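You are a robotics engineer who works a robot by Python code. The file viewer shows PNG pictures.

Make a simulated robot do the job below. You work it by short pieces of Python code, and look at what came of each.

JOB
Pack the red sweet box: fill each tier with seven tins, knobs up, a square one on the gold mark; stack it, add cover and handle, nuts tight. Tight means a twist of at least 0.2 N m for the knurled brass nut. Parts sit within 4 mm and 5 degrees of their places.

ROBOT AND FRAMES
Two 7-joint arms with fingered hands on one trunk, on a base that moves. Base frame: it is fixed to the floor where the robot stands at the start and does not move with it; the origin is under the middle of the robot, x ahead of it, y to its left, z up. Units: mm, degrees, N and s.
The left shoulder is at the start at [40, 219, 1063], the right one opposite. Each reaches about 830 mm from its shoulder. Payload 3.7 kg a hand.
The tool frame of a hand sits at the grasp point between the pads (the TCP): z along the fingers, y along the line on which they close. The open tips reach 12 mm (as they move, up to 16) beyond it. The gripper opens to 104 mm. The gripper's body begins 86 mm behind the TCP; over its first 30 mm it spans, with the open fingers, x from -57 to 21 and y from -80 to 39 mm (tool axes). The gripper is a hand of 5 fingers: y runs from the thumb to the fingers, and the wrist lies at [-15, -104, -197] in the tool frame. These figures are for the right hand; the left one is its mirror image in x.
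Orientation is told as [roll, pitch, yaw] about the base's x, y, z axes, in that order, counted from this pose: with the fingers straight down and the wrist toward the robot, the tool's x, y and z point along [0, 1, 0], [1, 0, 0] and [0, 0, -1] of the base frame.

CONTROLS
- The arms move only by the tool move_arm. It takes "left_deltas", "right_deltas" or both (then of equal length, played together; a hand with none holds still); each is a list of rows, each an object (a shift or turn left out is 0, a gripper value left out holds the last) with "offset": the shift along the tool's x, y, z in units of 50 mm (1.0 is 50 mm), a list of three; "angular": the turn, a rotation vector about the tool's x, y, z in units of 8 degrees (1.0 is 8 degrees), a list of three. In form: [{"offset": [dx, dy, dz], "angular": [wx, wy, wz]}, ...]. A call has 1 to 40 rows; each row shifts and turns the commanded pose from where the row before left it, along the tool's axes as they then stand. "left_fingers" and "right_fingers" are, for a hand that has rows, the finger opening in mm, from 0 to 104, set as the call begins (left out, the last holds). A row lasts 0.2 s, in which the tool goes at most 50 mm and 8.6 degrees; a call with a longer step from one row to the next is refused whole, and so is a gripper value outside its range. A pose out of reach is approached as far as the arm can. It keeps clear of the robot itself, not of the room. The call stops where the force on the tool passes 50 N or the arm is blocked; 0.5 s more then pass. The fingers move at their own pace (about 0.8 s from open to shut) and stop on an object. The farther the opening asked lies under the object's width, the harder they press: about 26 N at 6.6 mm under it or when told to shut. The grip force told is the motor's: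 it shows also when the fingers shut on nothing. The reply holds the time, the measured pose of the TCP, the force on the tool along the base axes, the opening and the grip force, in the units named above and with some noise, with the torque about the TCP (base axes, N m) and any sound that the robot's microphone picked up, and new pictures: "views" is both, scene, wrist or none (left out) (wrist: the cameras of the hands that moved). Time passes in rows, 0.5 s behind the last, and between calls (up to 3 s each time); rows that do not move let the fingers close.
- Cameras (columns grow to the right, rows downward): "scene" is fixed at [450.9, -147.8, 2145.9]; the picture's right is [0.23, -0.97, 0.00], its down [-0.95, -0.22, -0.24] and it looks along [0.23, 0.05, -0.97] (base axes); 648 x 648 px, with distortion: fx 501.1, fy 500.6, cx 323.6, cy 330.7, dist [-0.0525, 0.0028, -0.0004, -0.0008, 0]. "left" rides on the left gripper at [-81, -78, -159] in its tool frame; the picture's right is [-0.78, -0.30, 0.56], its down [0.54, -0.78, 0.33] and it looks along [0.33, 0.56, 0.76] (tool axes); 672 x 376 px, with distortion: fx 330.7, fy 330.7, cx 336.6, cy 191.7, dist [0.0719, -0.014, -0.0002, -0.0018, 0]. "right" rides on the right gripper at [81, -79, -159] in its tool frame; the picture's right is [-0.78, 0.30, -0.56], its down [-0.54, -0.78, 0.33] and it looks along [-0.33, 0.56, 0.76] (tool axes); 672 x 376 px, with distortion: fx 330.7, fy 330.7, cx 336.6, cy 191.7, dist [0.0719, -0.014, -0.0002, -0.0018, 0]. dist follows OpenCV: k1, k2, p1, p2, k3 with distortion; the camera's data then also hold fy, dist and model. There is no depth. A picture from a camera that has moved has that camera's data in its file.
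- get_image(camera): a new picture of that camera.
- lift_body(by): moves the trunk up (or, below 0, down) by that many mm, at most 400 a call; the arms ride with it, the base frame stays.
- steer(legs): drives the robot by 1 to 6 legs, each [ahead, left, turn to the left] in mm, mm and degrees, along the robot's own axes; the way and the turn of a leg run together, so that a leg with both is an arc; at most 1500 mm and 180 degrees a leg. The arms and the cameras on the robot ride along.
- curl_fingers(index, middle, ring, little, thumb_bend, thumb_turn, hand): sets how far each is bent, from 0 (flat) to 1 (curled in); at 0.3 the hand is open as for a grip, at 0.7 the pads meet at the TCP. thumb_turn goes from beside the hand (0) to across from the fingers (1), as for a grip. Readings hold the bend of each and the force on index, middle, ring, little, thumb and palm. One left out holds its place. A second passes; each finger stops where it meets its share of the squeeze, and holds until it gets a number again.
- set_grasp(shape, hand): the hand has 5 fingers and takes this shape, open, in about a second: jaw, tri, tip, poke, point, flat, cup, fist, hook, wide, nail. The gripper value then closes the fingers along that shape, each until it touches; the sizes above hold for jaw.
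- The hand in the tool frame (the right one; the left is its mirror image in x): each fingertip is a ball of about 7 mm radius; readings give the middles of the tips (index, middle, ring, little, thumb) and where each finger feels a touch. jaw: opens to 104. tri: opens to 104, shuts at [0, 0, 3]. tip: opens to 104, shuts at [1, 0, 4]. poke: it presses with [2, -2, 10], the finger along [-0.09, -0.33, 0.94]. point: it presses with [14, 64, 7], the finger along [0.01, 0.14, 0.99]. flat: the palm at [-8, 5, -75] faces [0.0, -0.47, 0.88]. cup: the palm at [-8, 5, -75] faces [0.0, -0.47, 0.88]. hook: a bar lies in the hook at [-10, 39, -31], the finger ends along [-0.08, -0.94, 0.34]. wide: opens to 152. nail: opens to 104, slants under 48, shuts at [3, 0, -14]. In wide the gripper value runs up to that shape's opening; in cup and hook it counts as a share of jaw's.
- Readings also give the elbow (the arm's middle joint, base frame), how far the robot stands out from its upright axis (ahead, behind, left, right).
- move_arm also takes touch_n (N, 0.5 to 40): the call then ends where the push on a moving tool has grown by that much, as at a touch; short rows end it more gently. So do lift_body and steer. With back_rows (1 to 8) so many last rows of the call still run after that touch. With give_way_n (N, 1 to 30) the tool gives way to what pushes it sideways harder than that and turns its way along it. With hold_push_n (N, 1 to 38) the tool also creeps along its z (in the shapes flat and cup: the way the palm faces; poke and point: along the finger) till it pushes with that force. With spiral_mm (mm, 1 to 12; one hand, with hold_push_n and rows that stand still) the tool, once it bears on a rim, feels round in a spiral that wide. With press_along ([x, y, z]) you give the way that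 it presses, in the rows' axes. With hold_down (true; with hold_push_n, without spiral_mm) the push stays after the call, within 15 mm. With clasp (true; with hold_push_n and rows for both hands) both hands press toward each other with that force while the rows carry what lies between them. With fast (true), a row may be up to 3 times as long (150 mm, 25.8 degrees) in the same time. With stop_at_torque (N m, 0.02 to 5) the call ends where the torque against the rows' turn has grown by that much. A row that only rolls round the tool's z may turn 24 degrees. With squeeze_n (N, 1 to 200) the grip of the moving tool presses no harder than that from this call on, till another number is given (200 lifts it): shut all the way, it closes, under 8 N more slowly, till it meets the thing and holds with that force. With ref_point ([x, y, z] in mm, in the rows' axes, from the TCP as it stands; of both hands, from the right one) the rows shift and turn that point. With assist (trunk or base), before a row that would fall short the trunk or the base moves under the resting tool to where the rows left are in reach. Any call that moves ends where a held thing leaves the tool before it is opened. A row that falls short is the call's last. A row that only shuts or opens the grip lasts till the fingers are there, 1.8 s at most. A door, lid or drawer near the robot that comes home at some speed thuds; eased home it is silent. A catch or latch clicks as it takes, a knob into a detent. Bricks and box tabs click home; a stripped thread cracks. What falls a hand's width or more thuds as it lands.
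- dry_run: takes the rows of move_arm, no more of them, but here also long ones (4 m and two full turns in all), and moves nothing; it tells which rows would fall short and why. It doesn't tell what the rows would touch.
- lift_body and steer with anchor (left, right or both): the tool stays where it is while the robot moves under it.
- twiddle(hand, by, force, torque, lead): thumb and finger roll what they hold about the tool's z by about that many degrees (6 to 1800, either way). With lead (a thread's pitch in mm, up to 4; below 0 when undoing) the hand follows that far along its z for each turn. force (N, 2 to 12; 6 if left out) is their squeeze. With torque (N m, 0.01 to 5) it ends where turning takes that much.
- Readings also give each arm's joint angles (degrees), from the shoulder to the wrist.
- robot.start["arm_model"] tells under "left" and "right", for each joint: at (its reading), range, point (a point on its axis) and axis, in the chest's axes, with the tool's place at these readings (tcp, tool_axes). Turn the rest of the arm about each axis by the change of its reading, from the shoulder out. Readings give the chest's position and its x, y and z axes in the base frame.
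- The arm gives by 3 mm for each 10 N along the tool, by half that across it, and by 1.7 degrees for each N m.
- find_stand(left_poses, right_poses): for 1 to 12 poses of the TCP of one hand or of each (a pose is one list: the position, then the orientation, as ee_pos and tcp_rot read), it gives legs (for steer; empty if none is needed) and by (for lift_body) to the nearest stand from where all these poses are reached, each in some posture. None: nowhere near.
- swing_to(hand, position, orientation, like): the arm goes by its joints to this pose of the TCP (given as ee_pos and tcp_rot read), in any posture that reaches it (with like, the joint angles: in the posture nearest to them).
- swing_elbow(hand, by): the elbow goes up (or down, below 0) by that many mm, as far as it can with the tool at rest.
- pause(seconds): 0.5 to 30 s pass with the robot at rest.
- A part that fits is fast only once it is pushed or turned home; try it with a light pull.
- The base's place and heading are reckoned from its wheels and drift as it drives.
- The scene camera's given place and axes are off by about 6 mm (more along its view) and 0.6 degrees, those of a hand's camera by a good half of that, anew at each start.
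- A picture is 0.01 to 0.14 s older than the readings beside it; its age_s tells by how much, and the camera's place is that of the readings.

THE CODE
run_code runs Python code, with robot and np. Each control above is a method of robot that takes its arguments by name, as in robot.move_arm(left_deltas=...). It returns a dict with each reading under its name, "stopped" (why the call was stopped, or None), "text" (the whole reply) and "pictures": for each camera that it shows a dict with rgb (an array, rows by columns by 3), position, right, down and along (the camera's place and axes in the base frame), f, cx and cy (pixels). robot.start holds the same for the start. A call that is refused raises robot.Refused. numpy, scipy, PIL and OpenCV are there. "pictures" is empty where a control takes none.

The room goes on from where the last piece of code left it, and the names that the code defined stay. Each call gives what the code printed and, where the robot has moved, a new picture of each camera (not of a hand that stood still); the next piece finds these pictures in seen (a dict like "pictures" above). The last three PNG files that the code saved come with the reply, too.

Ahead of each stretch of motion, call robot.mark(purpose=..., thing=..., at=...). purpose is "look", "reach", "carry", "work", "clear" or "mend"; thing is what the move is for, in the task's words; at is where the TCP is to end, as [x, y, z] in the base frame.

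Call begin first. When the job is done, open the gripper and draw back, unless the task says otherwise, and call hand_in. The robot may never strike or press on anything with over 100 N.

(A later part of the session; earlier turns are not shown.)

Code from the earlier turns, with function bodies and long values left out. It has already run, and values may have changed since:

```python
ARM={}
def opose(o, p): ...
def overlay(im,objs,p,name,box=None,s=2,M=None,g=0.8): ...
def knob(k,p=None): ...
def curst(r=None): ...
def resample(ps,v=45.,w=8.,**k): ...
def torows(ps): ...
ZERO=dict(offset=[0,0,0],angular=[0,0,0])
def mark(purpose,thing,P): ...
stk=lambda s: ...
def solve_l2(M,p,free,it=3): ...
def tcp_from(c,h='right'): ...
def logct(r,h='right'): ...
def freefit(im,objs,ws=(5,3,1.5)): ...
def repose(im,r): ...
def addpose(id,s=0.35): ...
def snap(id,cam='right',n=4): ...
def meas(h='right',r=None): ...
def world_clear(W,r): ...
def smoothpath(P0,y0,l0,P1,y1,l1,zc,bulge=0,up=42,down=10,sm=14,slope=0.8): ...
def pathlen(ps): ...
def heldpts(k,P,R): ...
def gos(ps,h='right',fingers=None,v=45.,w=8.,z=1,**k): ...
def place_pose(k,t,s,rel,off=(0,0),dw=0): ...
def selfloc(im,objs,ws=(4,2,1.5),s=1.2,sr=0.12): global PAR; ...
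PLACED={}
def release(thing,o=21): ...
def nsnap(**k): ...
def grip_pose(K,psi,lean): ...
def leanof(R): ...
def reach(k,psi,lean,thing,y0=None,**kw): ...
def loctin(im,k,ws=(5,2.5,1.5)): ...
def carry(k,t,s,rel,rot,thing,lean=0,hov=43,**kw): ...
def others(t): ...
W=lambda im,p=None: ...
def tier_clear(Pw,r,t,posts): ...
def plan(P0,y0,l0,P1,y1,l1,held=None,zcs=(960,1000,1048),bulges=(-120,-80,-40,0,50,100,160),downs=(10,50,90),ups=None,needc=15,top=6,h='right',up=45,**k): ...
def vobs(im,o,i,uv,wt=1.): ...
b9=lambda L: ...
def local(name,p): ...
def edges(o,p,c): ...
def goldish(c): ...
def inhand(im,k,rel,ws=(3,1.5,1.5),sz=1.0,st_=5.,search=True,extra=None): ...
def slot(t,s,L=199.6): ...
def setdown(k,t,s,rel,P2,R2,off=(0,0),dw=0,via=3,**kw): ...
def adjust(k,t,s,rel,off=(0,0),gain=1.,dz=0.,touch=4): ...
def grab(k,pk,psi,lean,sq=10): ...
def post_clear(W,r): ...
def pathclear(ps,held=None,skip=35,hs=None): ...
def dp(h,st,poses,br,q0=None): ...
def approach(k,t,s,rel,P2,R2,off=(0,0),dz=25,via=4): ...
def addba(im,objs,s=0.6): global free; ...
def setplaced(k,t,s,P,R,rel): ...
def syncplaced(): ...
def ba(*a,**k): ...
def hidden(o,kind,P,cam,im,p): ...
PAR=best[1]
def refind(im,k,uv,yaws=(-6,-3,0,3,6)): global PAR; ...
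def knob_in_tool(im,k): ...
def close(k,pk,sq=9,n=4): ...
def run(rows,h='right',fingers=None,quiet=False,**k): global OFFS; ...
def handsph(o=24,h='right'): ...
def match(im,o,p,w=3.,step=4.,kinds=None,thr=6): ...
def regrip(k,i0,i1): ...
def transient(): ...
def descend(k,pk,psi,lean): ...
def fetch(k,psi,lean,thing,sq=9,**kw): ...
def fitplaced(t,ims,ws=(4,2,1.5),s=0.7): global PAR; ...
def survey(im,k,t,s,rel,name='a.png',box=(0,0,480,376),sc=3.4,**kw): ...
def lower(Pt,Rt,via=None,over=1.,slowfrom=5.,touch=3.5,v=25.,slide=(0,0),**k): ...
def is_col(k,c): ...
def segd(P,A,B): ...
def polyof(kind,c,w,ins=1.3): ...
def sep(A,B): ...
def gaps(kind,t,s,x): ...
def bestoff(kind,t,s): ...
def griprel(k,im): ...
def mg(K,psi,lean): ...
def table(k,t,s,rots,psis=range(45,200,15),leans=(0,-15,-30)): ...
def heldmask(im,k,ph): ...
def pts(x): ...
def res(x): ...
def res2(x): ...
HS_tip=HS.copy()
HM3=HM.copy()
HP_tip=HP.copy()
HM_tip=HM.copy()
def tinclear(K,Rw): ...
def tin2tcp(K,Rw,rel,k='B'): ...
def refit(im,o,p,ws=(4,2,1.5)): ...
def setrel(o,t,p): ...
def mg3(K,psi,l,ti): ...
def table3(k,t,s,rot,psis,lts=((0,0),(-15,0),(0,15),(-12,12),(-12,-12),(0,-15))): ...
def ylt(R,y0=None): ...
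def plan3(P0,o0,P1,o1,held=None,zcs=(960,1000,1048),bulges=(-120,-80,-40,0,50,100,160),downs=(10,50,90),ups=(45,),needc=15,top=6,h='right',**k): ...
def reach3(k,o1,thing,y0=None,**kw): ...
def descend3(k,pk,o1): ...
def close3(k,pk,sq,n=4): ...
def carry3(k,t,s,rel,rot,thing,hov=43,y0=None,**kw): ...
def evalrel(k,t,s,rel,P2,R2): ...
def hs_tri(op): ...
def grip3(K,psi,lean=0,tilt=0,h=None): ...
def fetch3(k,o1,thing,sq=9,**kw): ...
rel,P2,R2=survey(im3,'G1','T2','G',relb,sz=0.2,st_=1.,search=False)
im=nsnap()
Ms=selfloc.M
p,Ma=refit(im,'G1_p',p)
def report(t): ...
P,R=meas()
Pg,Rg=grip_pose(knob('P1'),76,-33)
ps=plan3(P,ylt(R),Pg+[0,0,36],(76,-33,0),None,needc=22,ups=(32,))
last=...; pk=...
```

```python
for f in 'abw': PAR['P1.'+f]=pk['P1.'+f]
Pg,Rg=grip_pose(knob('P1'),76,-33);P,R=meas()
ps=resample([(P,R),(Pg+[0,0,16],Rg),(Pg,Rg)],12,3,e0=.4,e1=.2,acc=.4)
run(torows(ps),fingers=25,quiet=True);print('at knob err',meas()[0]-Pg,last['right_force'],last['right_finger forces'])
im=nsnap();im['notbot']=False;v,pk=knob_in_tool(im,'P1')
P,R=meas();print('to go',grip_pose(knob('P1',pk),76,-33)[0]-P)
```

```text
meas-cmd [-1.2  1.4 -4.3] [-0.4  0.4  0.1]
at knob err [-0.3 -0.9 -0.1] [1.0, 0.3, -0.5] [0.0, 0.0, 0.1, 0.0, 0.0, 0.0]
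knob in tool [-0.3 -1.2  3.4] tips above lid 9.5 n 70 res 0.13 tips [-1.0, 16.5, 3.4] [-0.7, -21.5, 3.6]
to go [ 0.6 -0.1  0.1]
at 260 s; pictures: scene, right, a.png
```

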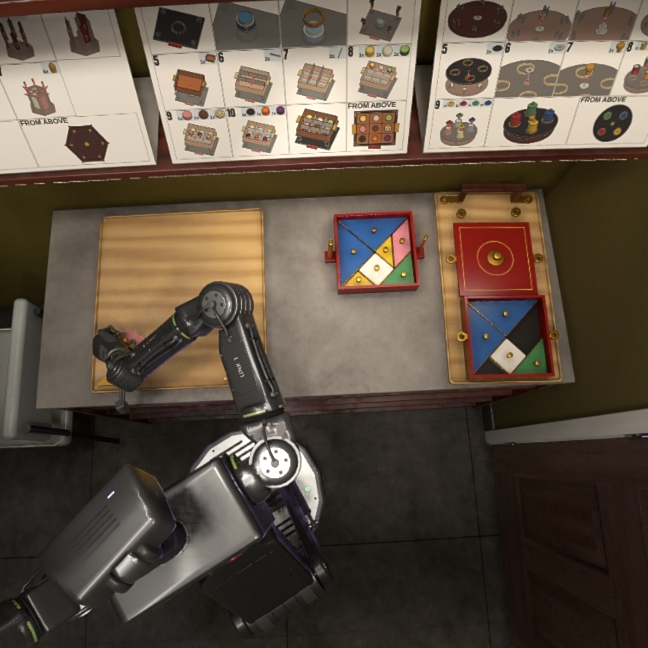

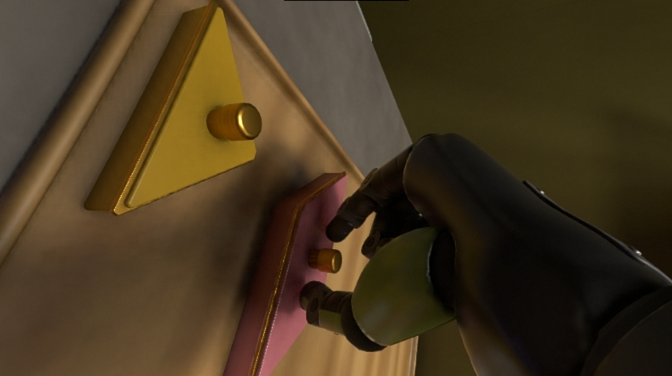

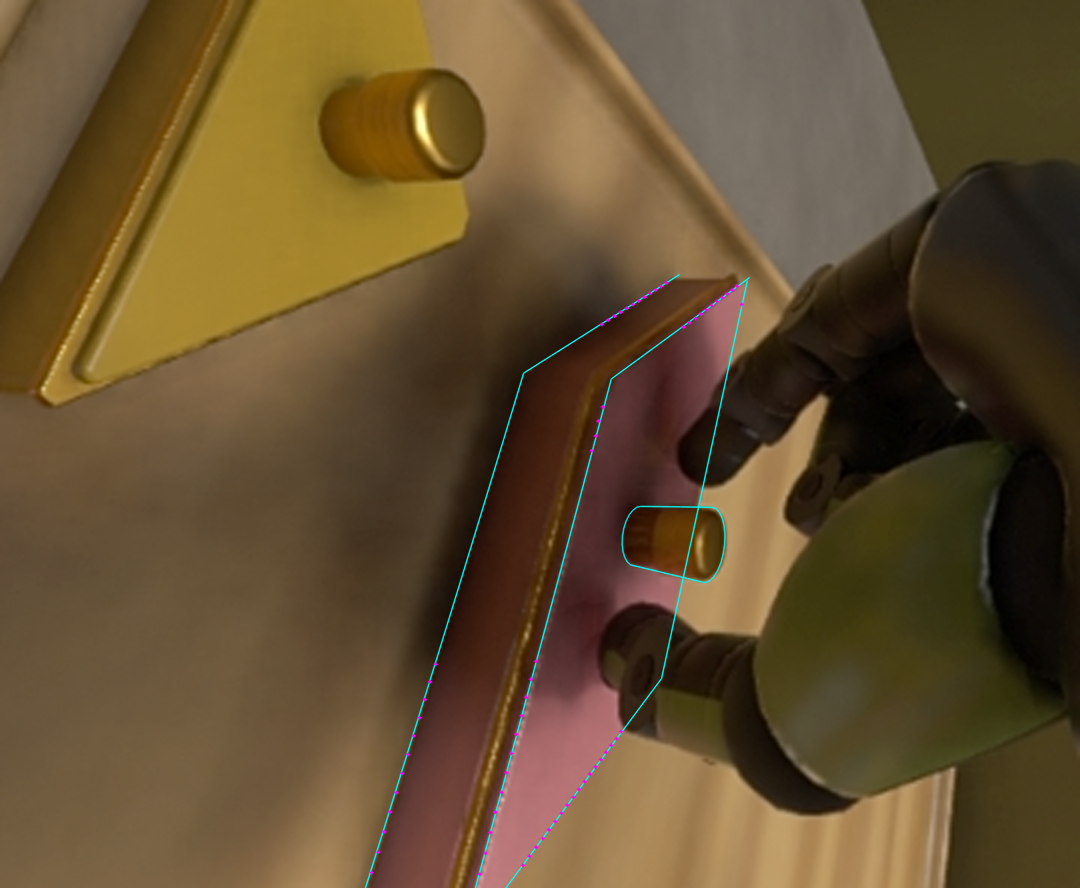

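```python
for f in 'abw': PAR['P1.'+f]=pk['P1.'+f]
run([ZERO]*4,fingers=0,squeeze_n=9);print('touch',last.get('right_touch'),last['right_fingertips'][0],last['right_fingertips'][4],last['right_finger forces'])
im=nsnap();im['notbot']=False;P,R=meas();Rw,t=opose('P1',PAR)
relg=rel=inhand(im,'P1',(R.T@(t-P),R.T@Rw),sz=0.3,st_=0.5,search=False);overlay(im,['P1_h'],inhand.p,'b.png',(100,80,460,376),3,inhand.M)
print('knob axis at tip height',R.T@(P+R@rel[0]+[0,0,9.5]-P))
```

```text
R t=262.3 stop= None P [693.8 241.8 899.5] yaw 76.2 z-axis [30.1 -7.6] F [-1.3, 0.1, 0.2] M [0.03, 0.02, 0.02] open 10.8 grip 9.0 q [  98   16 -116  107   38  -65   55] elb [ 685.  -81. 1196.]
   meas-cmd [-1.2  1.5 -4.2] [-0.4  0.4  0.1]
touch [[-0.2, 6.0, 4.3], None, None, None, [-1.0, -8.3, 2.9]] [0.7, 9.5, 4.4] [-0.2, -12.9, 3.6] [7.5, 0.0, 0.0, 0.0, 7.4, 0.1]
in hand n=87 res 0.12 dyaw 0.45 tilt 0.2 0.4 knob in tool [ 4.4 -2.2 12.2] sd [0.33, 0.23, 0.22, 0.39, 0.27, 0.25]
knob axis at tip height [-0.8 -2.2  4.2]
at 262 s; pictures: scene, right, b.png
```

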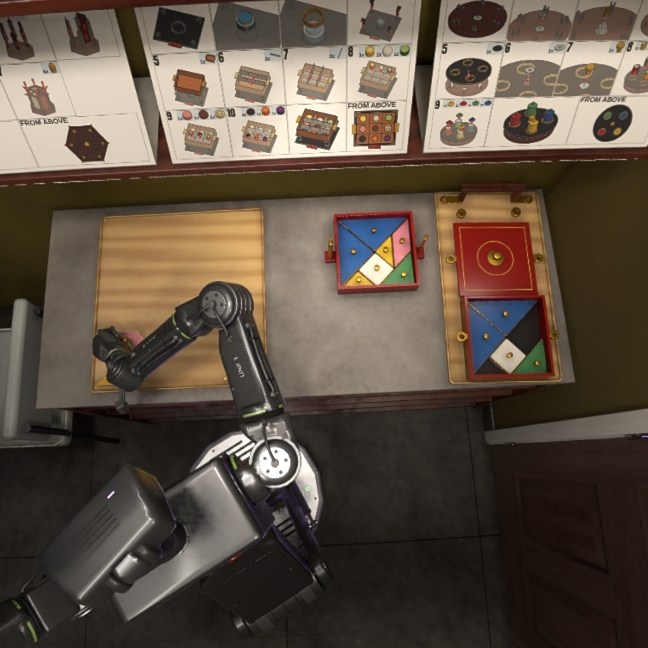

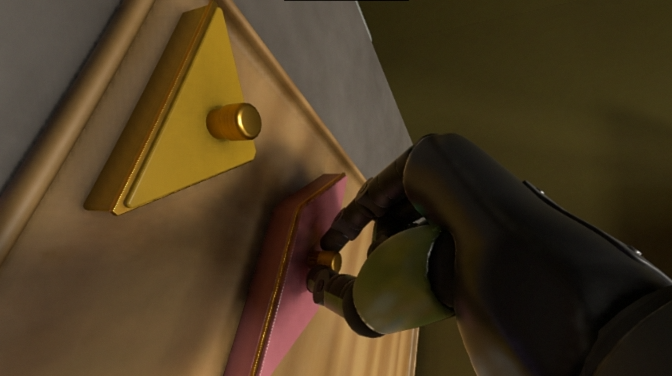

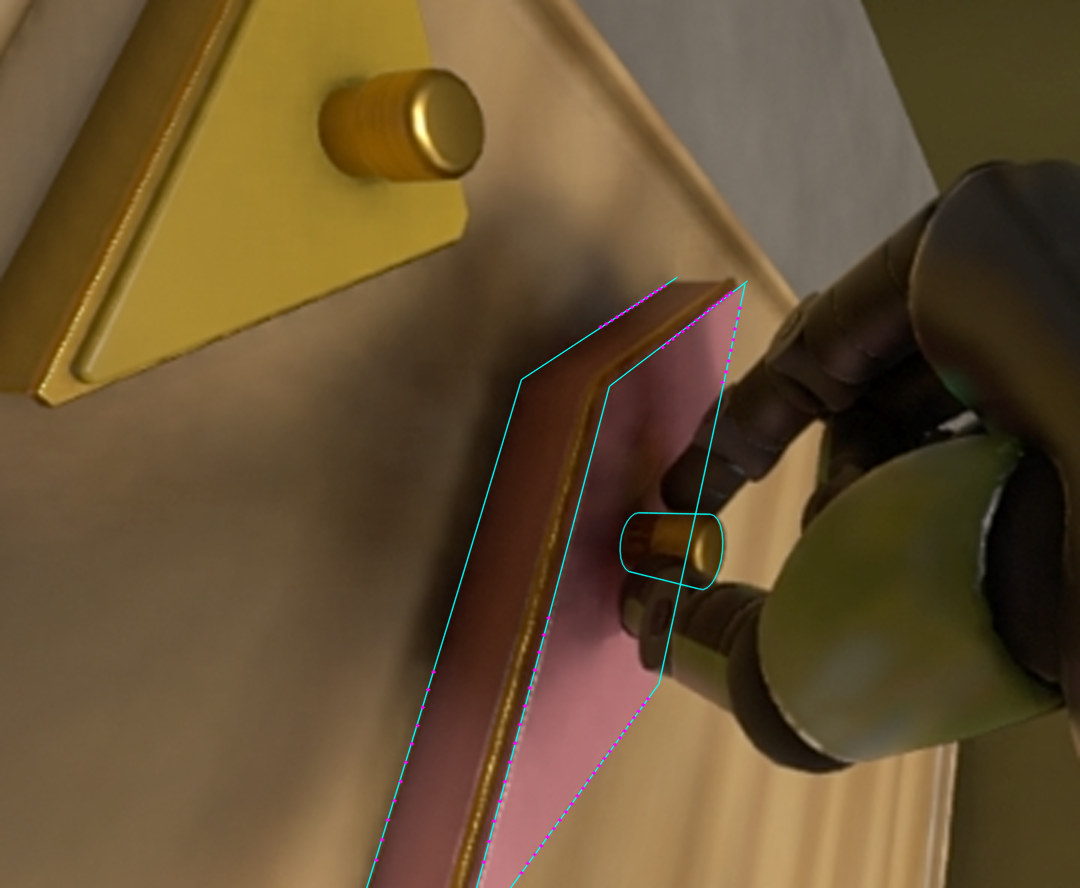

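```python
imp=carry3('P1','T2','P',rel,-92,'pink tin',hov=45,needc=22)
if imp is not None:
    imp['notbot']=False;rel,P2,R2=survey(imp,'P1','T2','P',relg,sz=0.25,st_=2,search=False);x=bestoff('P','T2','P')
```

```text
plan z,bulge,up,down,clear,margin,len (1048, 160, 45, 10, 29, 20, 1249) 28 ok
R t=269.6 stop= None P [ 690.6 -826.6  951. ] yaw -16.2 z-axis [ -9.1 -29.5] F [0.8, -1.1, -0.5] M [0.01, -0.01, -0.01] open 11.2 grip 8.9 q [133 117 -84  42  42 -56 -47] elb [ 447. -472. 1079.]
   meas-cmd [-1.3  1.1 -3.2] [-0.1  0.6  0.1]
 err [-2.5 -0.8 -5.8] [6.8, 0.0, 0.0, 0.0, 6.8, 0.0] [[0.1, 5.2, 4.0], None, None, None, [0.0, -7.9, 3.0]]
in hand n=117 res 0.39 dyaw -4.58 tilt 1.0 2.3 knob in tool [ 3.7 -1.3 12.6] sd [0.19, 0.28, 0.18, 0.37, 0.25, 0.28]
selfloc n=142 res 0.61 dTCP [ 0.7 -1.1  0.6] drot [-0.09, -0.06, 0.09] sd [0.32, 0.28, 0.32]
knob - slot [-1.1 -2.9 45.8] yaw err -4.52 tilt [0.9 2.2]
best offset [-0.7  1.1 -0. ] gaps [6.9 3.2 2.6 5.8 2.7]
at 270 s; pictures: scene, right, left, a.png
```

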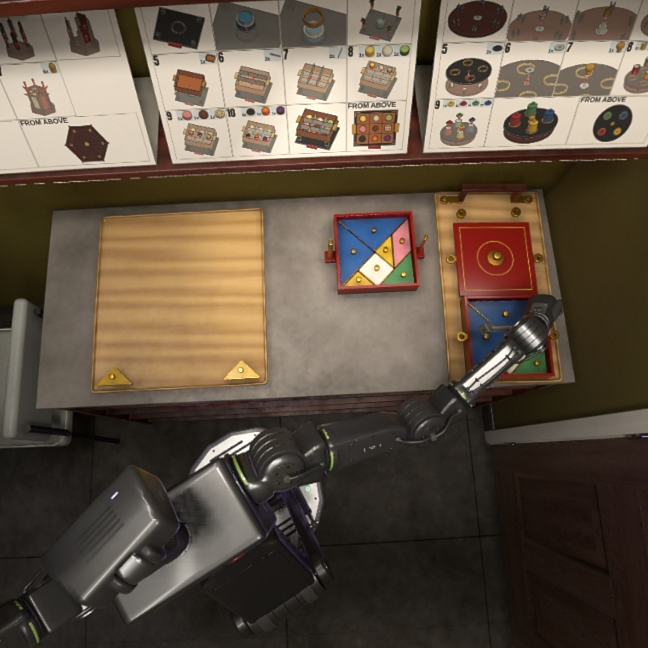

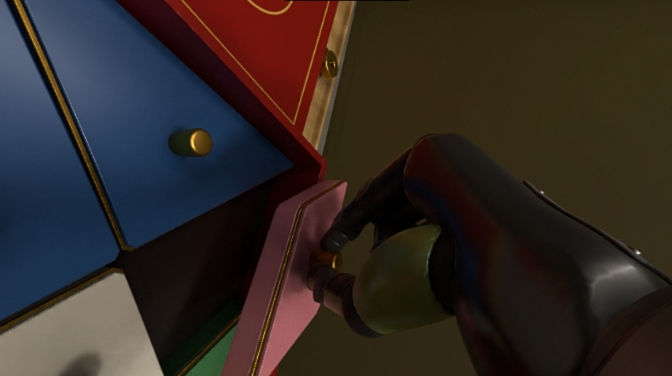

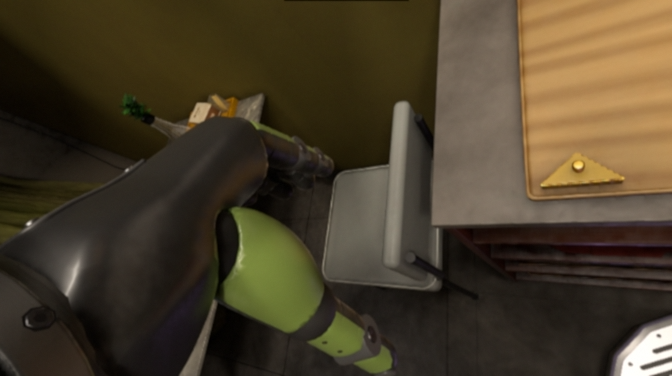

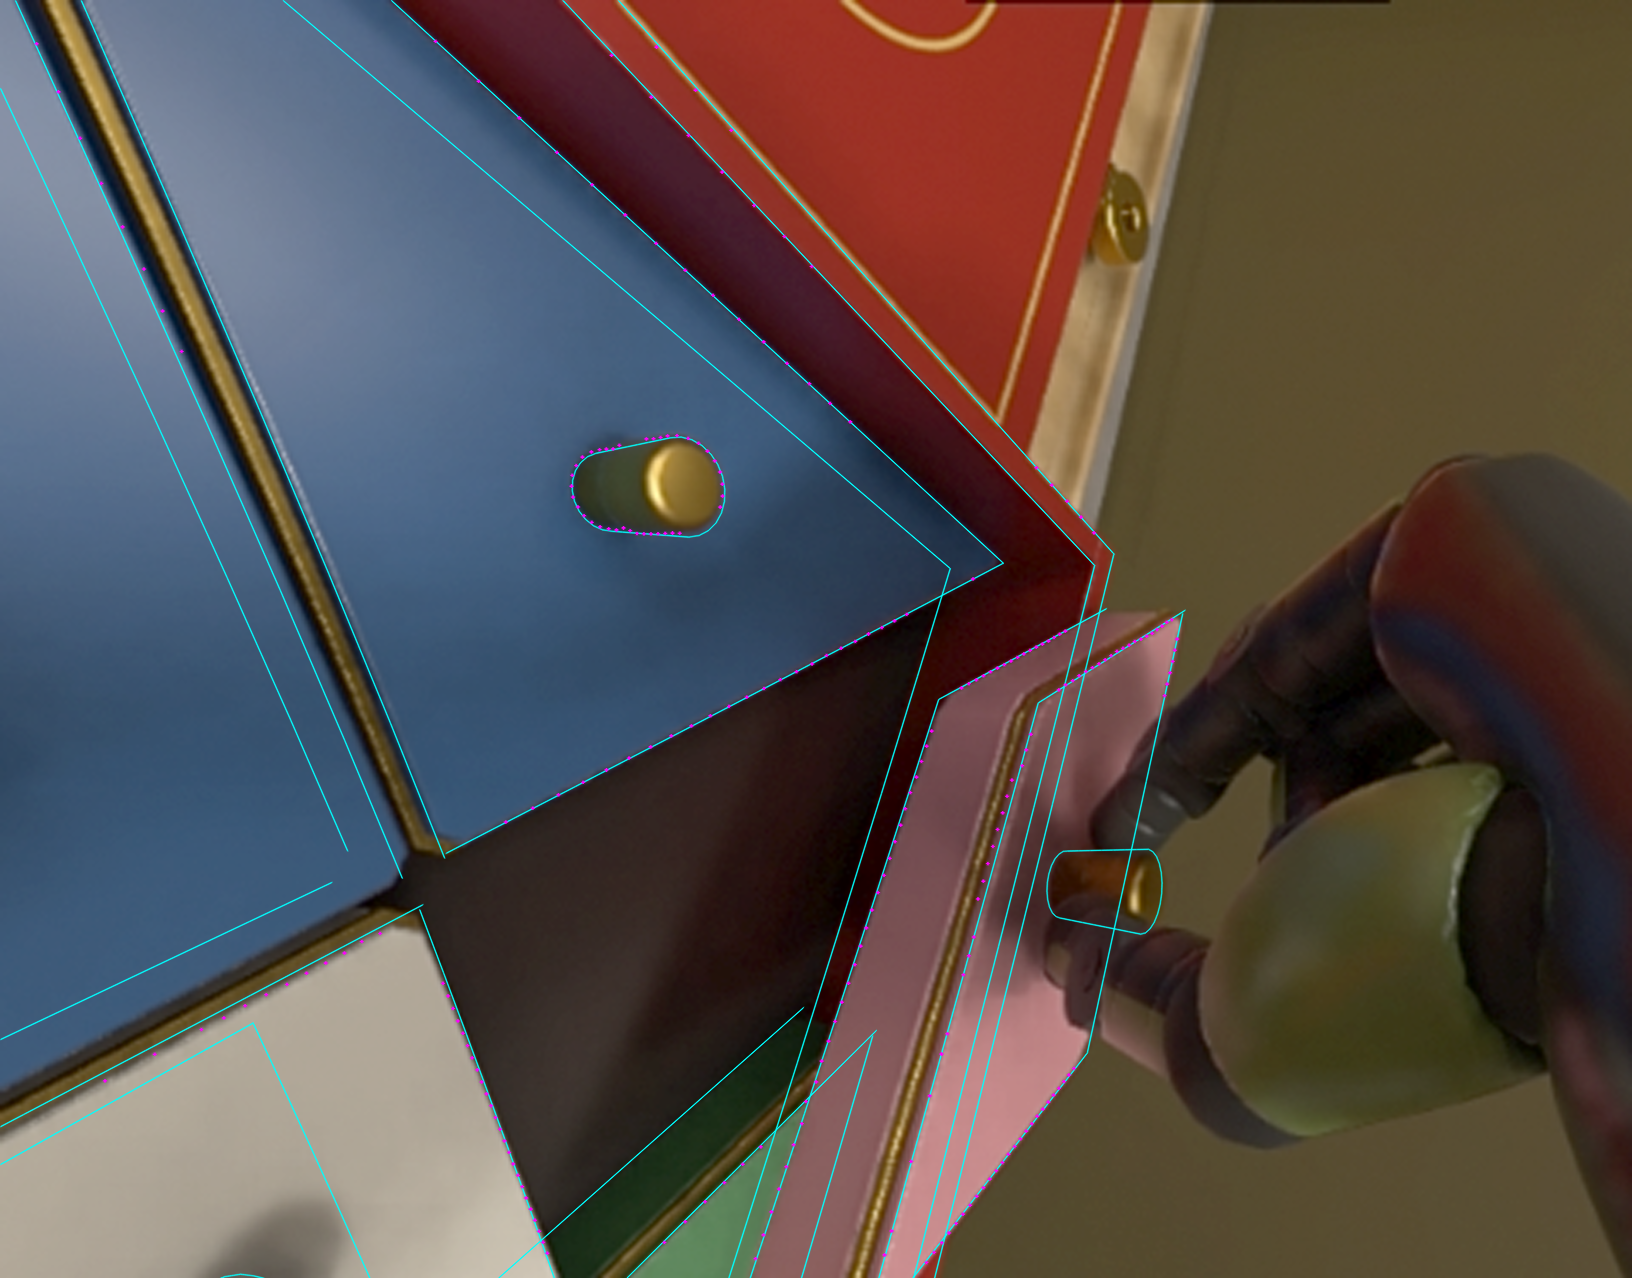

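```python
imq=nsnap();imq['notbot']=False
rel,P2,R2=survey(imq,'P1','T2','P',rel,sz=0.2,st_=1.5,search=False);relb=rel
im2=approach('P1','T2','P',rel,P2,R2,off=(-0.7,2.5),dz=25,via=1);im2['notbot']=False;print(last['right_finger forces'],last['right_opening'])
rel,P2,R2=survey(im2,'P1','T2','P',relb,sz=0.2,st_=1.5,search=False)
```

```text
in hand n=114 res 0.36 dyaw -0.09 tilt 1.1 2.3 knob in tool [ 3.7 -1.2 12.7] sd [0.2, 0.25, 0.16, 0.37, 0.25, 0.29]
selfloc n=144 res 0.59 dTCP [ 0.7 -1.1  0.6] drot [-0.08, -0.06, 0.1] sd [0.32, 0.28, 0.32]
knob - slot [-1.1 -2.9 45.8] yaw err -4.62 tilt [1.  2.3]
to [ -0.4   5.8 -20.7] turn 5.2 hand clear at end 21.0
R t=271.4 stop= None P [ 691.9 -819.2  932.4] yaw -11.8 z-axis [ -4.5 -30.8] F [-0.1, -0.9, -0.5] M [-0.03, -0.02, -0.01] open 10.5 grip 8.8 q [136 122 -86  46  46 -53 -52] elb [ 433. -467. 1055.]
   meas-cmd [ 0.2  2.6 -1. ] [-0.1  0.3 -0.1]
 at [1.7 1.6 2.1]
[6.6, 0.1, 0.0, 0.1, 6.7, 0.1] 10.5
in hand n=74 res 0.41 dyaw 0.67 tilt 0.2 -1.0 knob in tool [ 3.9 -1.6 12.6] sd [0.25, 0.36, 0.19, 0.43, 0.3, 0.31]
selfloc n=215 res 0.63 dTCP [-0.1 -1.4 -0.7] drot [-0.06, -0.02, 0.0] sd [0.17, 0.16, 0.33]
knob - slot [-0.1  4.  25.8] yaw err 0.38 tilt [ 0.1 -1.1]
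at 271 s; pictures: scene, right, a.png
```

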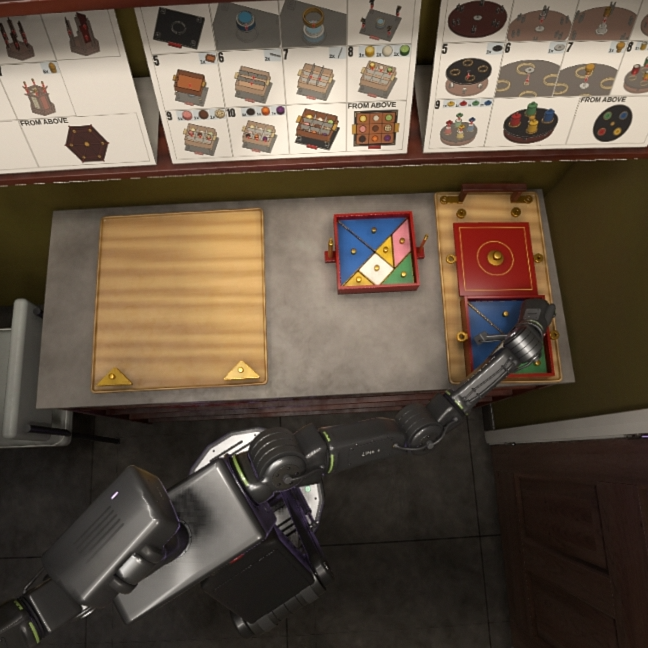

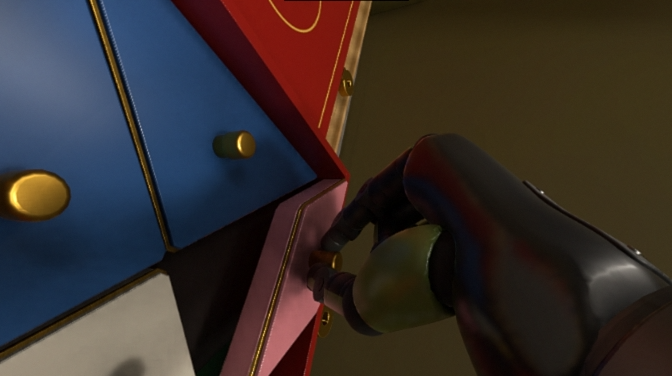

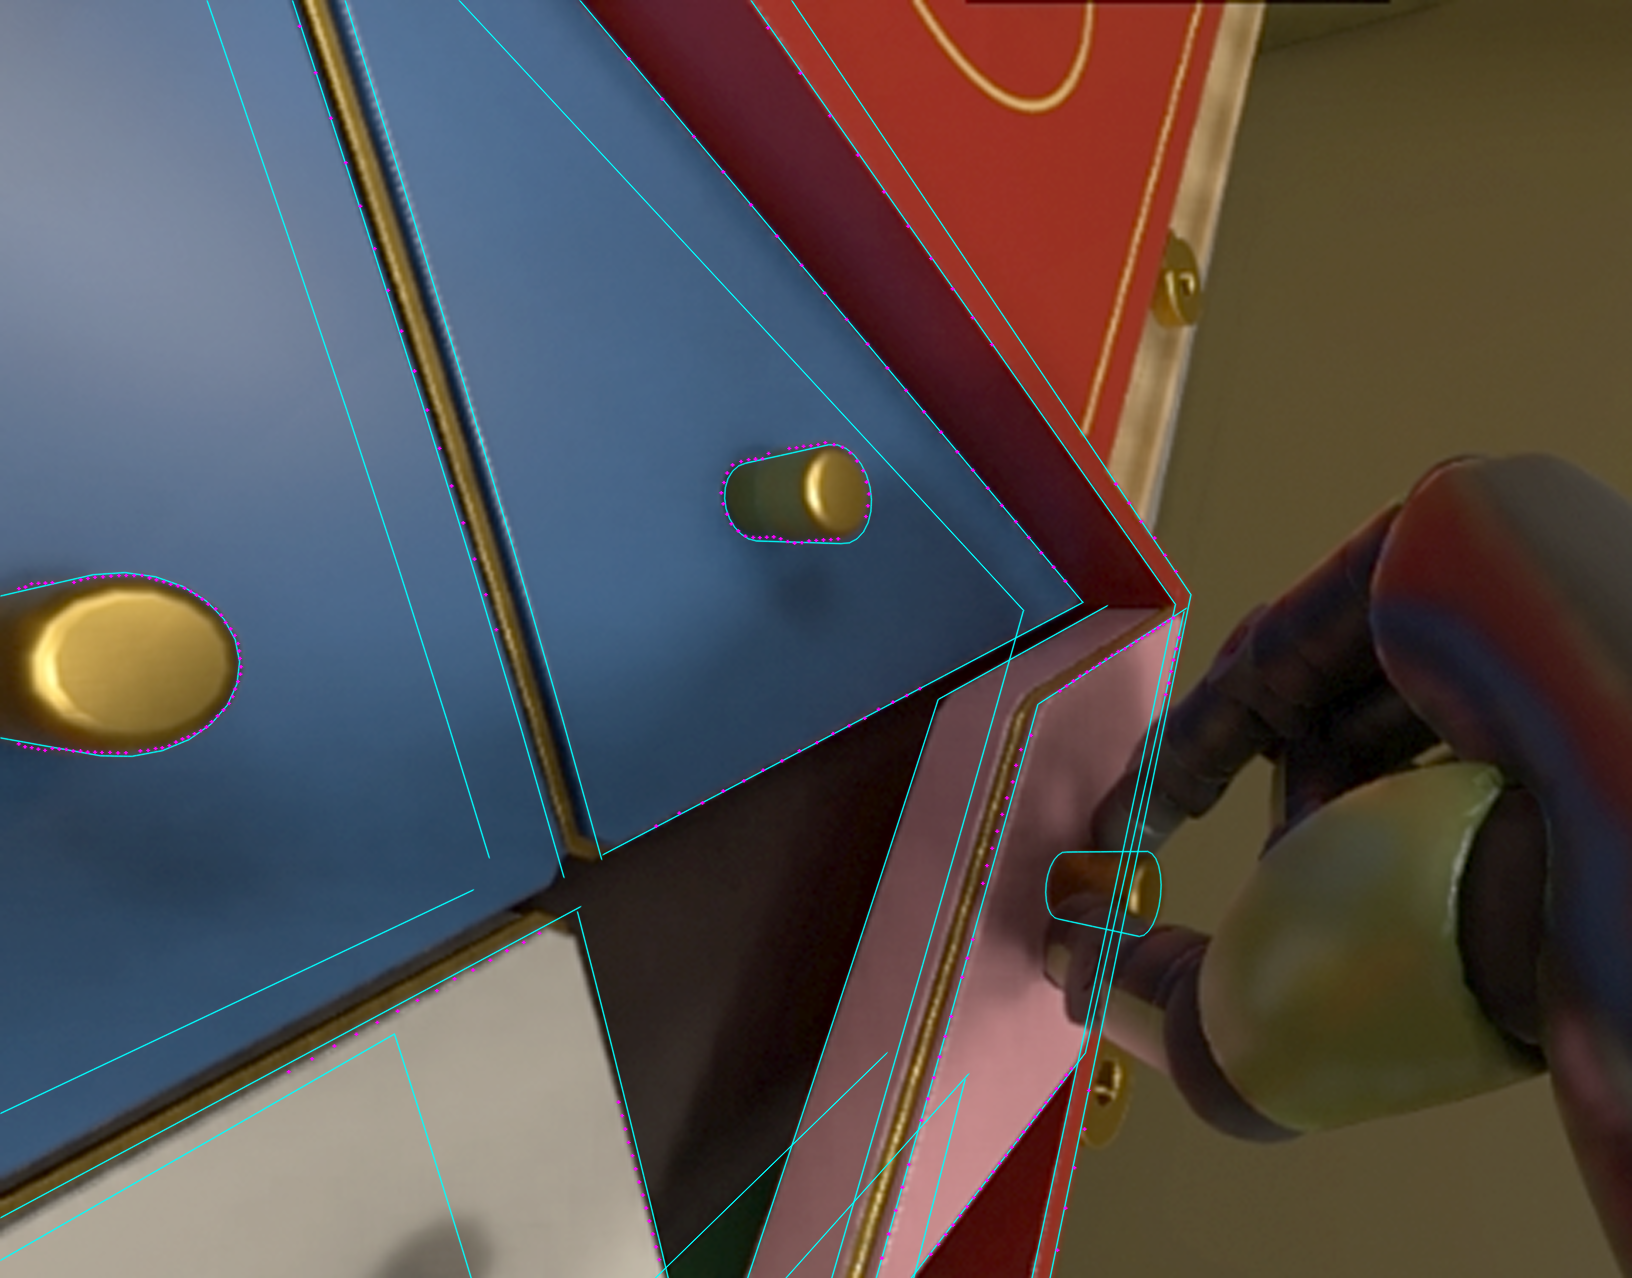

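```python
relb=rel
im3=setdown('P1','T2','P',rel,P2,R2,off=(-0.4,0.5),dw=0,via=3,v=7);im3['notbot']=True
rel,P2,R2=survey(im3,'P1','T2','P',relb,sz=0.2,st_=1.,search=False)
```

```text
to [  0.   -3.5 -25.9] turn 1.1 hand clear 18.9
R t=273.8 stop= None P [ 690.7 -823.2  904.7] yaw -11.9 z-axis [ -5.1 -30.6] F [0.9, -0.3, 1.1] M [0.02, -0.01, -0.01] open 10.5 grip 9.1 q [139 121 -89  41  48 -49 -55] elb [ 438. -464. 1050.]
   meas-cmd [-1.1  2.2 -1.8] [ 0.2 -0.1  0.2]
 at [-1.2 -0.4 -1.8] [6.7, 0.0, 0.1, 0.1, 6.8, 0.1]
in hand n=68 res 0.15 dyaw 0.21 tilt -1.0 -0.1 knob in tool [ 2.9 -1.4 13.1] sd [0.23, 0.35, 0.19, 0.41, 0.3, 0.31]
selfloc n=252 res 0.45 dTCP [ 0.5 -0.8  1. ] drot [-0.04, 0.03, -0.04] sd [0.12, 0.11, 0.25]
knob - slot [-0.9 -0.3 -0. ] yaw err 0.44 tilt [-1.  -0.1]
at 274 s; pictures: scene, right, a.png
```

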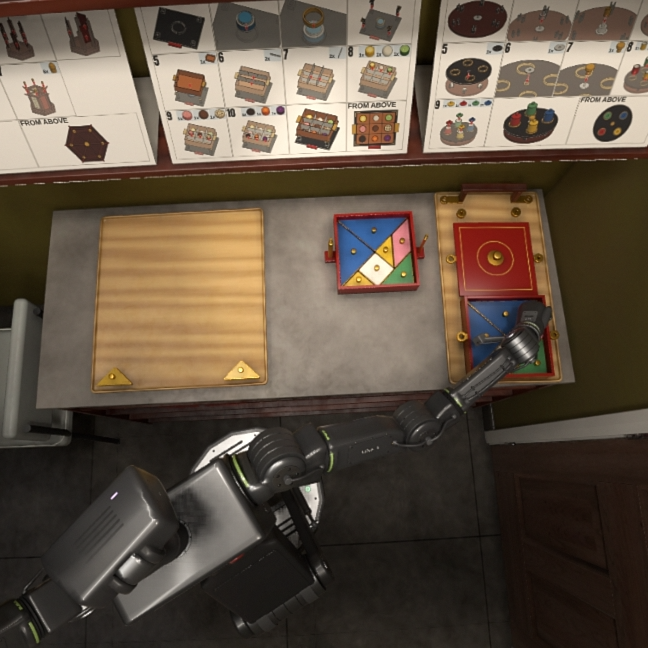

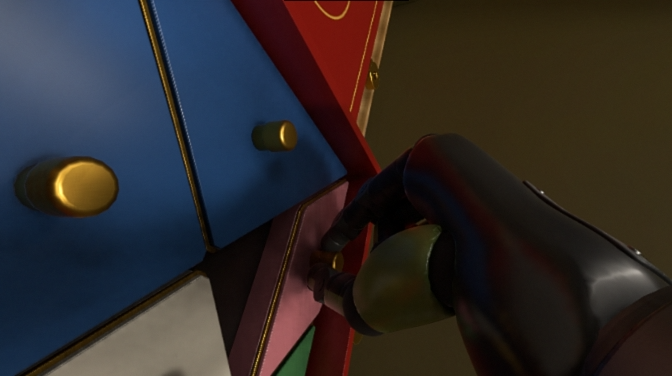

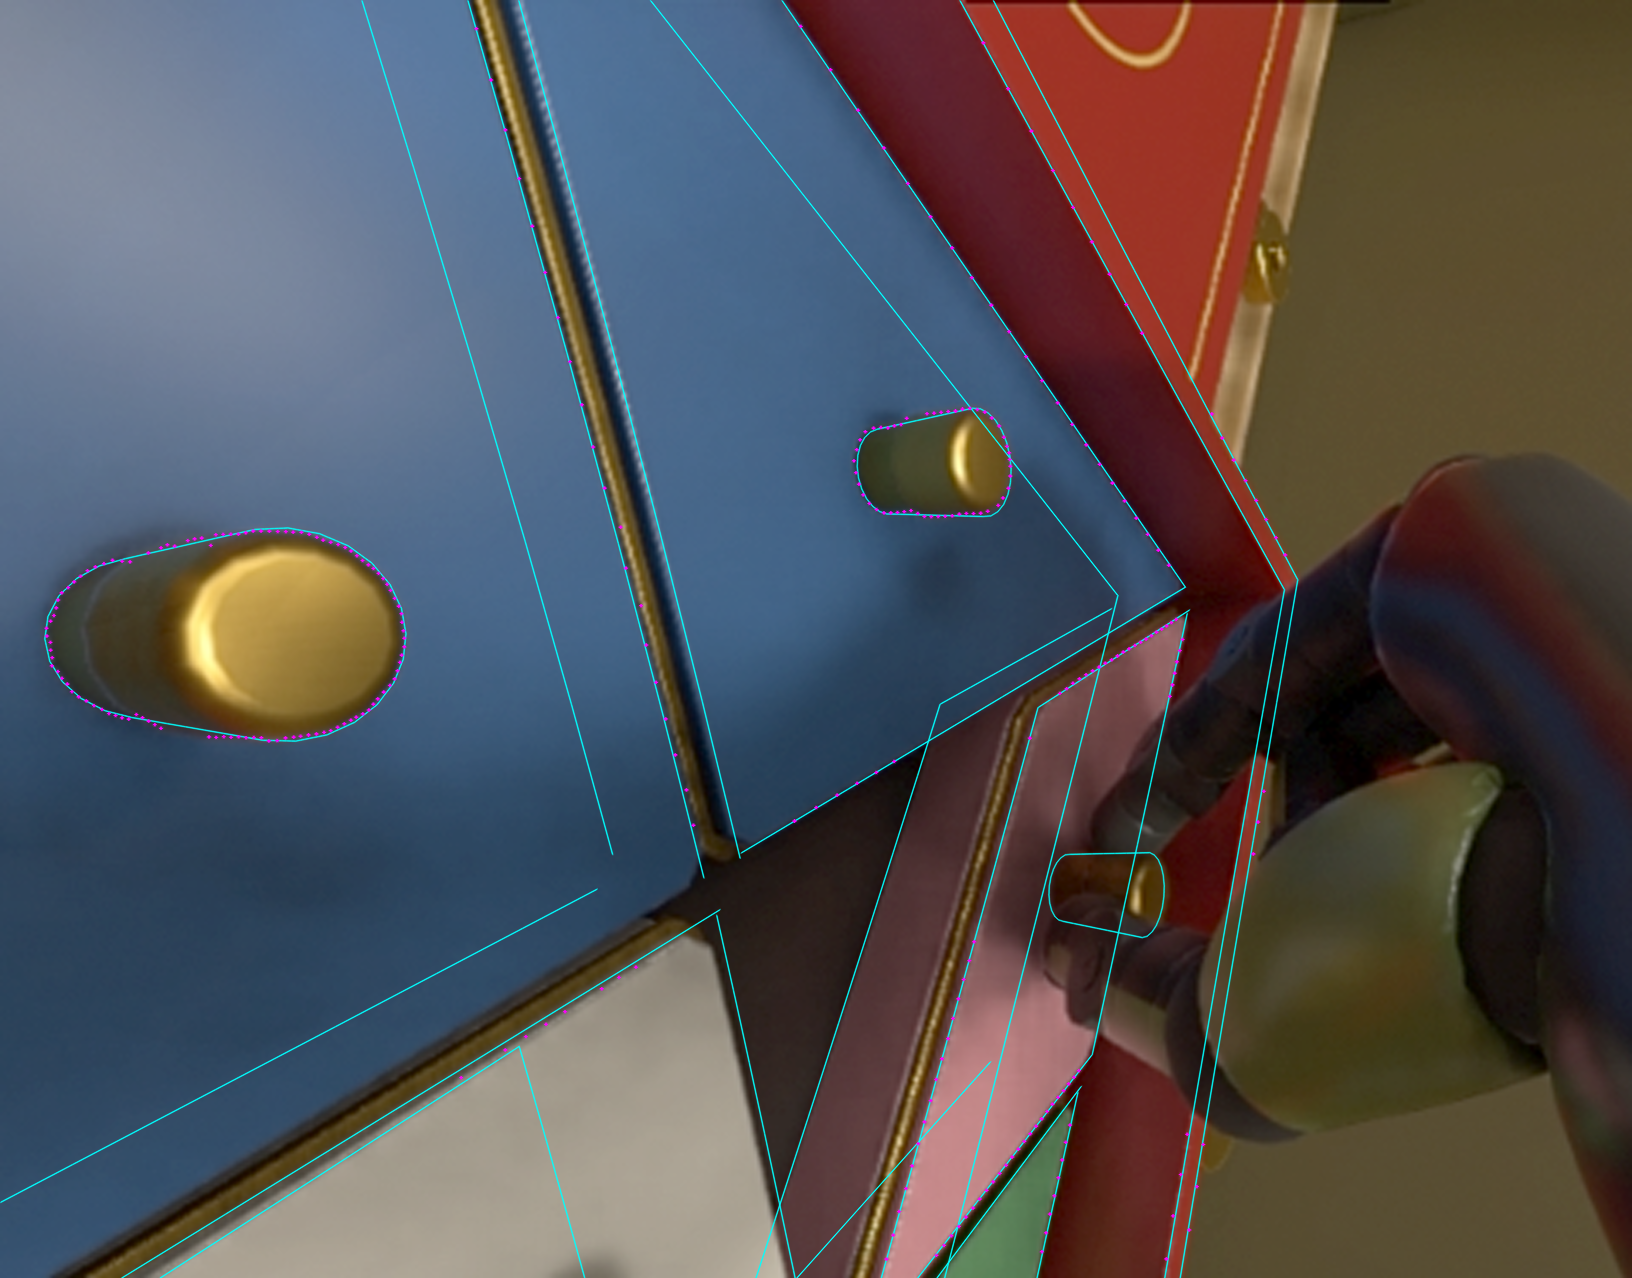

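```python
setplaced('P1','T2','P',P2,R2,rel);release('pink tin',17);report('T2');st=curst()
table('Y4','T2','Ymid',(88,),range(-180,-90,12),leans=(0,-10,-20))
print(ARM['right']['rng'])
P,R=meas()
for psi,l in((-125,-10),(-140,-5),(-155,0),(-170,0),(180,0),(165,0)):
    Pg,Rg=grip_pose(knob('Y4'),psi,l);print(psi,l);ps=plan3(P,ylt(R),Pg+[0,0,30],(psi,l,0),None,needc=22,ups=(30,),top=2)
```

```text
meas-cmd [ 0.1  1.3 -2.1] [0.2 0.1 0.3]
open 14.9 [-0.2, -0.3, 0.7]
T2 Bfar B3_p [ 0.5 -0.7] 0.2
T2 W W2_p [ 0.2 -0.1] -0.9
T2 Bleft B1_p [-0.3 -0.7] 0.2
T2 G G1_p [-0.6  1.2] -0.0
T2 P P1_p [-0.9 -0.3] 0.4
Y4 Ymid rot 88 psi -180 -> -92   27/  32/ 36 |   24/  14/ 35 |   22/ -22/ 34
Y4 Ymid rot 88 psi -168 -> -80   27/  38/ 37 |   26/  27/ 38 |   25/  14/ 37
Y4 Ymid rot 88 psi -156 -> -68   24/  36/ 35 |   27/  36/ 41 |   27/  31/ 42
Y4 Ymid rot 88 psi -144 -> -56   23/  32/ 34 |   22/  38/ 40 |   24/  36/ 45
Y4 Ymid rot 88 psi -132 -> -44   21/  23/ 34 |   21/  35/ 41 |   18/  35/ 47
Y4 Ymid rot 88 psi -120 -> -32   20/   9/ 33 |   18/  30/ 43 |   13/  35/ 50
Y4 Ymid rot 88 psi -108 -> -20   18/ -25/ 31 |   14/  18/ 41 |    7/  31/ 51
Y4 Ymid rot 88 psi -96 -> -8   16/ -45/ 30 |    8/   3/ 41 |    2/  27/ 51
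[[ -66.  170.]
 [ -23.  147.]
 [-147.  147.]
 [   2.  144.]
 [-164.  164.]
 [-115.  115.]
 [-172.  172.]]
-125 -10
plan z,bulge,up,down,clear,margin,len (960, 160, 30, 10, 36, -28, 896) 20 right hand would fall short: row 18, 19, 20 (row 18: joint 2, 7 at its end (1 is at the shoulder); short by 7.0 mm and 1.0 degrees; another posture of the arm reaches the last pose; with assist the robot looks for a place from which the rows are in reach)
right fingertips at the last pose, as now bent (base frame): [[599.0, 92.0, 922.0], [606.0, 106.0, 986.0], [592.0, 113.0, 996.0], [583.0, 118.0, 1002.0], [608.0, 119.0, 923.0]]
plan z,bulge,up,down,clear,margin,len (1000, 160, 30, 10, 54, -31, 930) 21 right hand would fall short: row 19, 20, 21 (row 19: joint 2, 7 at its end (1 is at the shoulder); short by 22.0 mm and 3.0 degrees; another posture of the arm reaches the last pose; with assist the robot looks for a place from which the rows are in reach)
right fingertips at the last pose, as now bent (base frame): [[599.0, 92.0, 922.0], [606.0, 106.0, 986.0], [593.0, 113.0, 996.0], [583.0, 119.0, 1002.0], [608.0, 119.0, 923.0]]
NO PLAN 21
-140 -5
plan z,bulge,up,down,clear,margin,len (960, 160, 30, 10, 36, -31, 897) 20 right hand would fall short: row 18, 19, 20 (row 18: joint 2, 7 at its end (1 is at the shoulder); short by 45.0 mm and 6.0 degrees; another posture of the arm reaches the last pose; with assist the robot looks for a place from which the rows are in reach)
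right fingertips at the last pose, as now bent (base frame): [[596.0, 94.0, 922.0], [602.0, 108.0, 986.0], [590.0, 119.0, 994.0], [581.0, 128.0, 999.0], [611.0, 117.0, 923.0]]
plan z,bulge,up,down,clear,margin,len (1000, 160, 30, 10, 54, -34, 931) 21 right hand would fall short: row 18, 19, 20, 21 (row 18: joint 2, 7 at its end (1 is at the shoulder); short by 18.0 mm and 3.0 degrees; another posture of the arm reaches the last pose; with assist the robot looks for a place from which the rows are in reach)
right fingertips at the last pose, as now bent (base frame): [[596.0, 94.0, 922.0], [602.0, 108.0, 986.0], [590.0, 119.0, 994.0], [581.0, 128.0, 999.0], [611.0, 117.0, 923.0]]
NO PLAN 21
-155 0
plan z,bulge,up,down,clear,margin,len (960, 160, 30, 10, 36, -27, 897) 20 right hand would fall short: row 17, 18, 19, 20 (row 17: joint 2, 7 at its end (1 is at the shoulder); short by 35.0 mm and 6.0 degrees; another posture of the arm reaches the last pose; with assist the robot looks for a place from which the rows are in reach)
right fingertips at the last pose, as now bent (base frame): [[593.0, 96.0, 922.0], [599.0, 113.0, 985.0], [590.0, 127.0, 992.0], [583.0, 138.0, 996.0], [614.0, 115.0, 923.0]]
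plan z,bulge,up,down,clear,margin,len (1000, 160, 30, 10, 54, -33, 931) 21 right hand would fall short: row 17, 18, 19, 20, 21 (row 17: joint 2, 7 at its end (1 is at the shoulder); short by 10.0 mm and 2.0 degrees; another posture of the arm reaches the last pose; with assist the robot looks for a place from which the rows are in reach)
right fingertips at the last pose, as now bent (base frame): [[593.0, 96.0, 922.0], [599.0, 113.0, 985.0], [589.0, 127.0, 992.0], [583.0, 138.0, 996.0], [614.0, 115.0, 923.0]]
NO PLAN 21
-170 0
plan z,bulge,up,down,clear,margin,len (960, 160, 30, 10, 36, -25, 898) 21 right hand would fall short: row 17, 18, 19, 20, 21 (row 17: joint 2, 7 at its end (1 is at the shoulder); short by 8.0 mm and 1.0 degrees; another posture of the arm reaches the last pose; with assist the robot looks for a place from which the rows are in reach)
right fingertips at the last pose, as now bent (base frame): [[591.0, 99.0, 922.0], [601.0, 114.0, 985.0], [596.0, 130.0, 992.0], [592.0, 142.0, 996.0], [616.0, 112.0, 923.0]]
plan z,bulge,up,down,clear,margin,len (1000, 160, 30, 10, 54, -26, 932) 22 right hand would fall short: row 18, 19, 20, 21, 22 (row 18: joint 2, 7 at its end (1 is at the shoulder); short by 30.0 mm and 5.0 degrees; another posture of the arm reaches the last pose; with assist the robot looks for a place from which the rows are in reach)
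right fingertips at the last pose, as now bent (base frame): [[591.0, 99.0, 922.0], [601.0, 114.0, 985.0], [596.0, 130.0, 992.0], [592.0, 142.0, 996.0], [616.0, 112.0, 923.0]]
NO PLAN 21
180 0
plan z,bulge,up,down,clear,margin,len (960, 100, 30, 10, 35, 20, 850) 24 ok
165 0
plan z,bulge,up,down,clear,margin,len (960, 100, 30, 10, 36, 19, 850) 23 ok
at 275 s; pictures: scene, right
```

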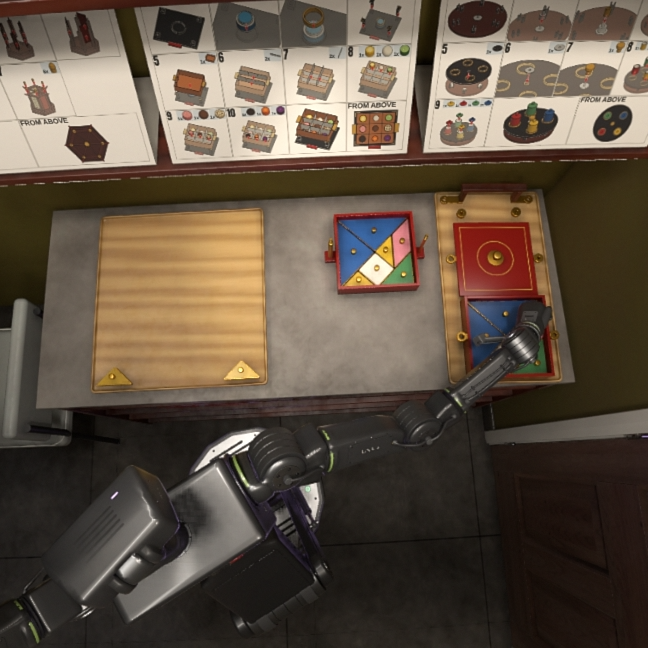

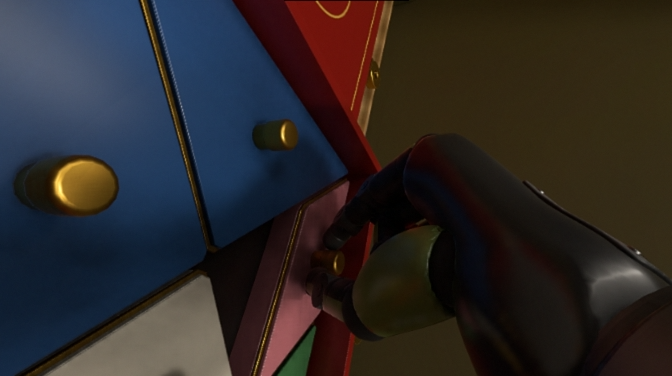

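```python
def reach(k,psi,lean,thing,y0=None,**kw):
    P,R=meas();Pg,Rg=grip_pose(knob(k),psi,lean)
    ps=plan3(P,ylt(R,y0),Pg+[0,0,30],(psi,lean,0),None,needc=22,ups=(30,),**kw)
    if ps is None: return None
    mark('reach',thing,Pg);gos(ps[1:],fingers=25);print(' err',meas()[0]-ps[-1][0])
    return nsnap()
relg=rel=fetch('Y4',177,0,'small yellow tin',sq=8)
```

```text
plan z,bulge,up,down,clear,margin,len (960, 100, 30, 10, 35, 20, 850) 24 ok
R t=281.2 stop= None P [607.7 -61.1 926.7] yaw 176.9 z-axis [-0.1 -0.3] F [0.1, 0.1, -0.1] M [0.0, 0.03, -0.01] open 26.6 grip 0.1 q [ 111   61 -123  117  130  -79 -104] elb [ 656. -325. 1210.]
   meas-cmd [-0.6  0.6 -2.9] [-0.1  0.2  0.2]
 err [ 2.7 -0.2 -3.2]
tin Y4 n=104 res 0.18 moved [1.  0.3 0. ] yaw 0.87 [0.13, 0.16, 0.3]
   meas-cmd [-2.1 -0.  -3.9] [-0.   0.4  0.2]
at knob err [-1.5 -0.6 -1. ] [-0.5, 0.0, -0.3]
knob in tool [ 0.3 -1.2  3.2] tips above lid 8.5 n 46 res 0.20 tips [1.2, 19.9, 2.9] [0.2, -20.6, 2.4]
R t=284.6 stop= None P [604.2 -60.8 899.2] yaw 176.9 z-axis [-0.3  0.1] F [0.7, 0.1, 0.8] M [0.01, 0.01, 0.0] open 9.4 grip 8.0 q [ 105   62 -121  117  126  -76 -104] elb [ 662. -325. 1196.]
   meas-cmd [-2.4  0.4 -3.6] [-0.   0.5  0.2]
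touch [[2.0, 5.2, 4.0], None, None, None, [0.0, -8.0, 3.5]] [2.8, 10.3, 3.6] [0.6, -13.9, 3.2] [6.4, 0.0, 0.0, 0.1, 6.6, 0.0]
in hand n=66 res 0.22 dyaw 4.60 tilt 0.2 -0.1 knob in tool [ 0.8 -2.5 12.6] sd [0.24, 0.23, 0.49, 0.31, 0.58, 0.44]
at 285 s; pictures: scene, right, a.png, b.png
```

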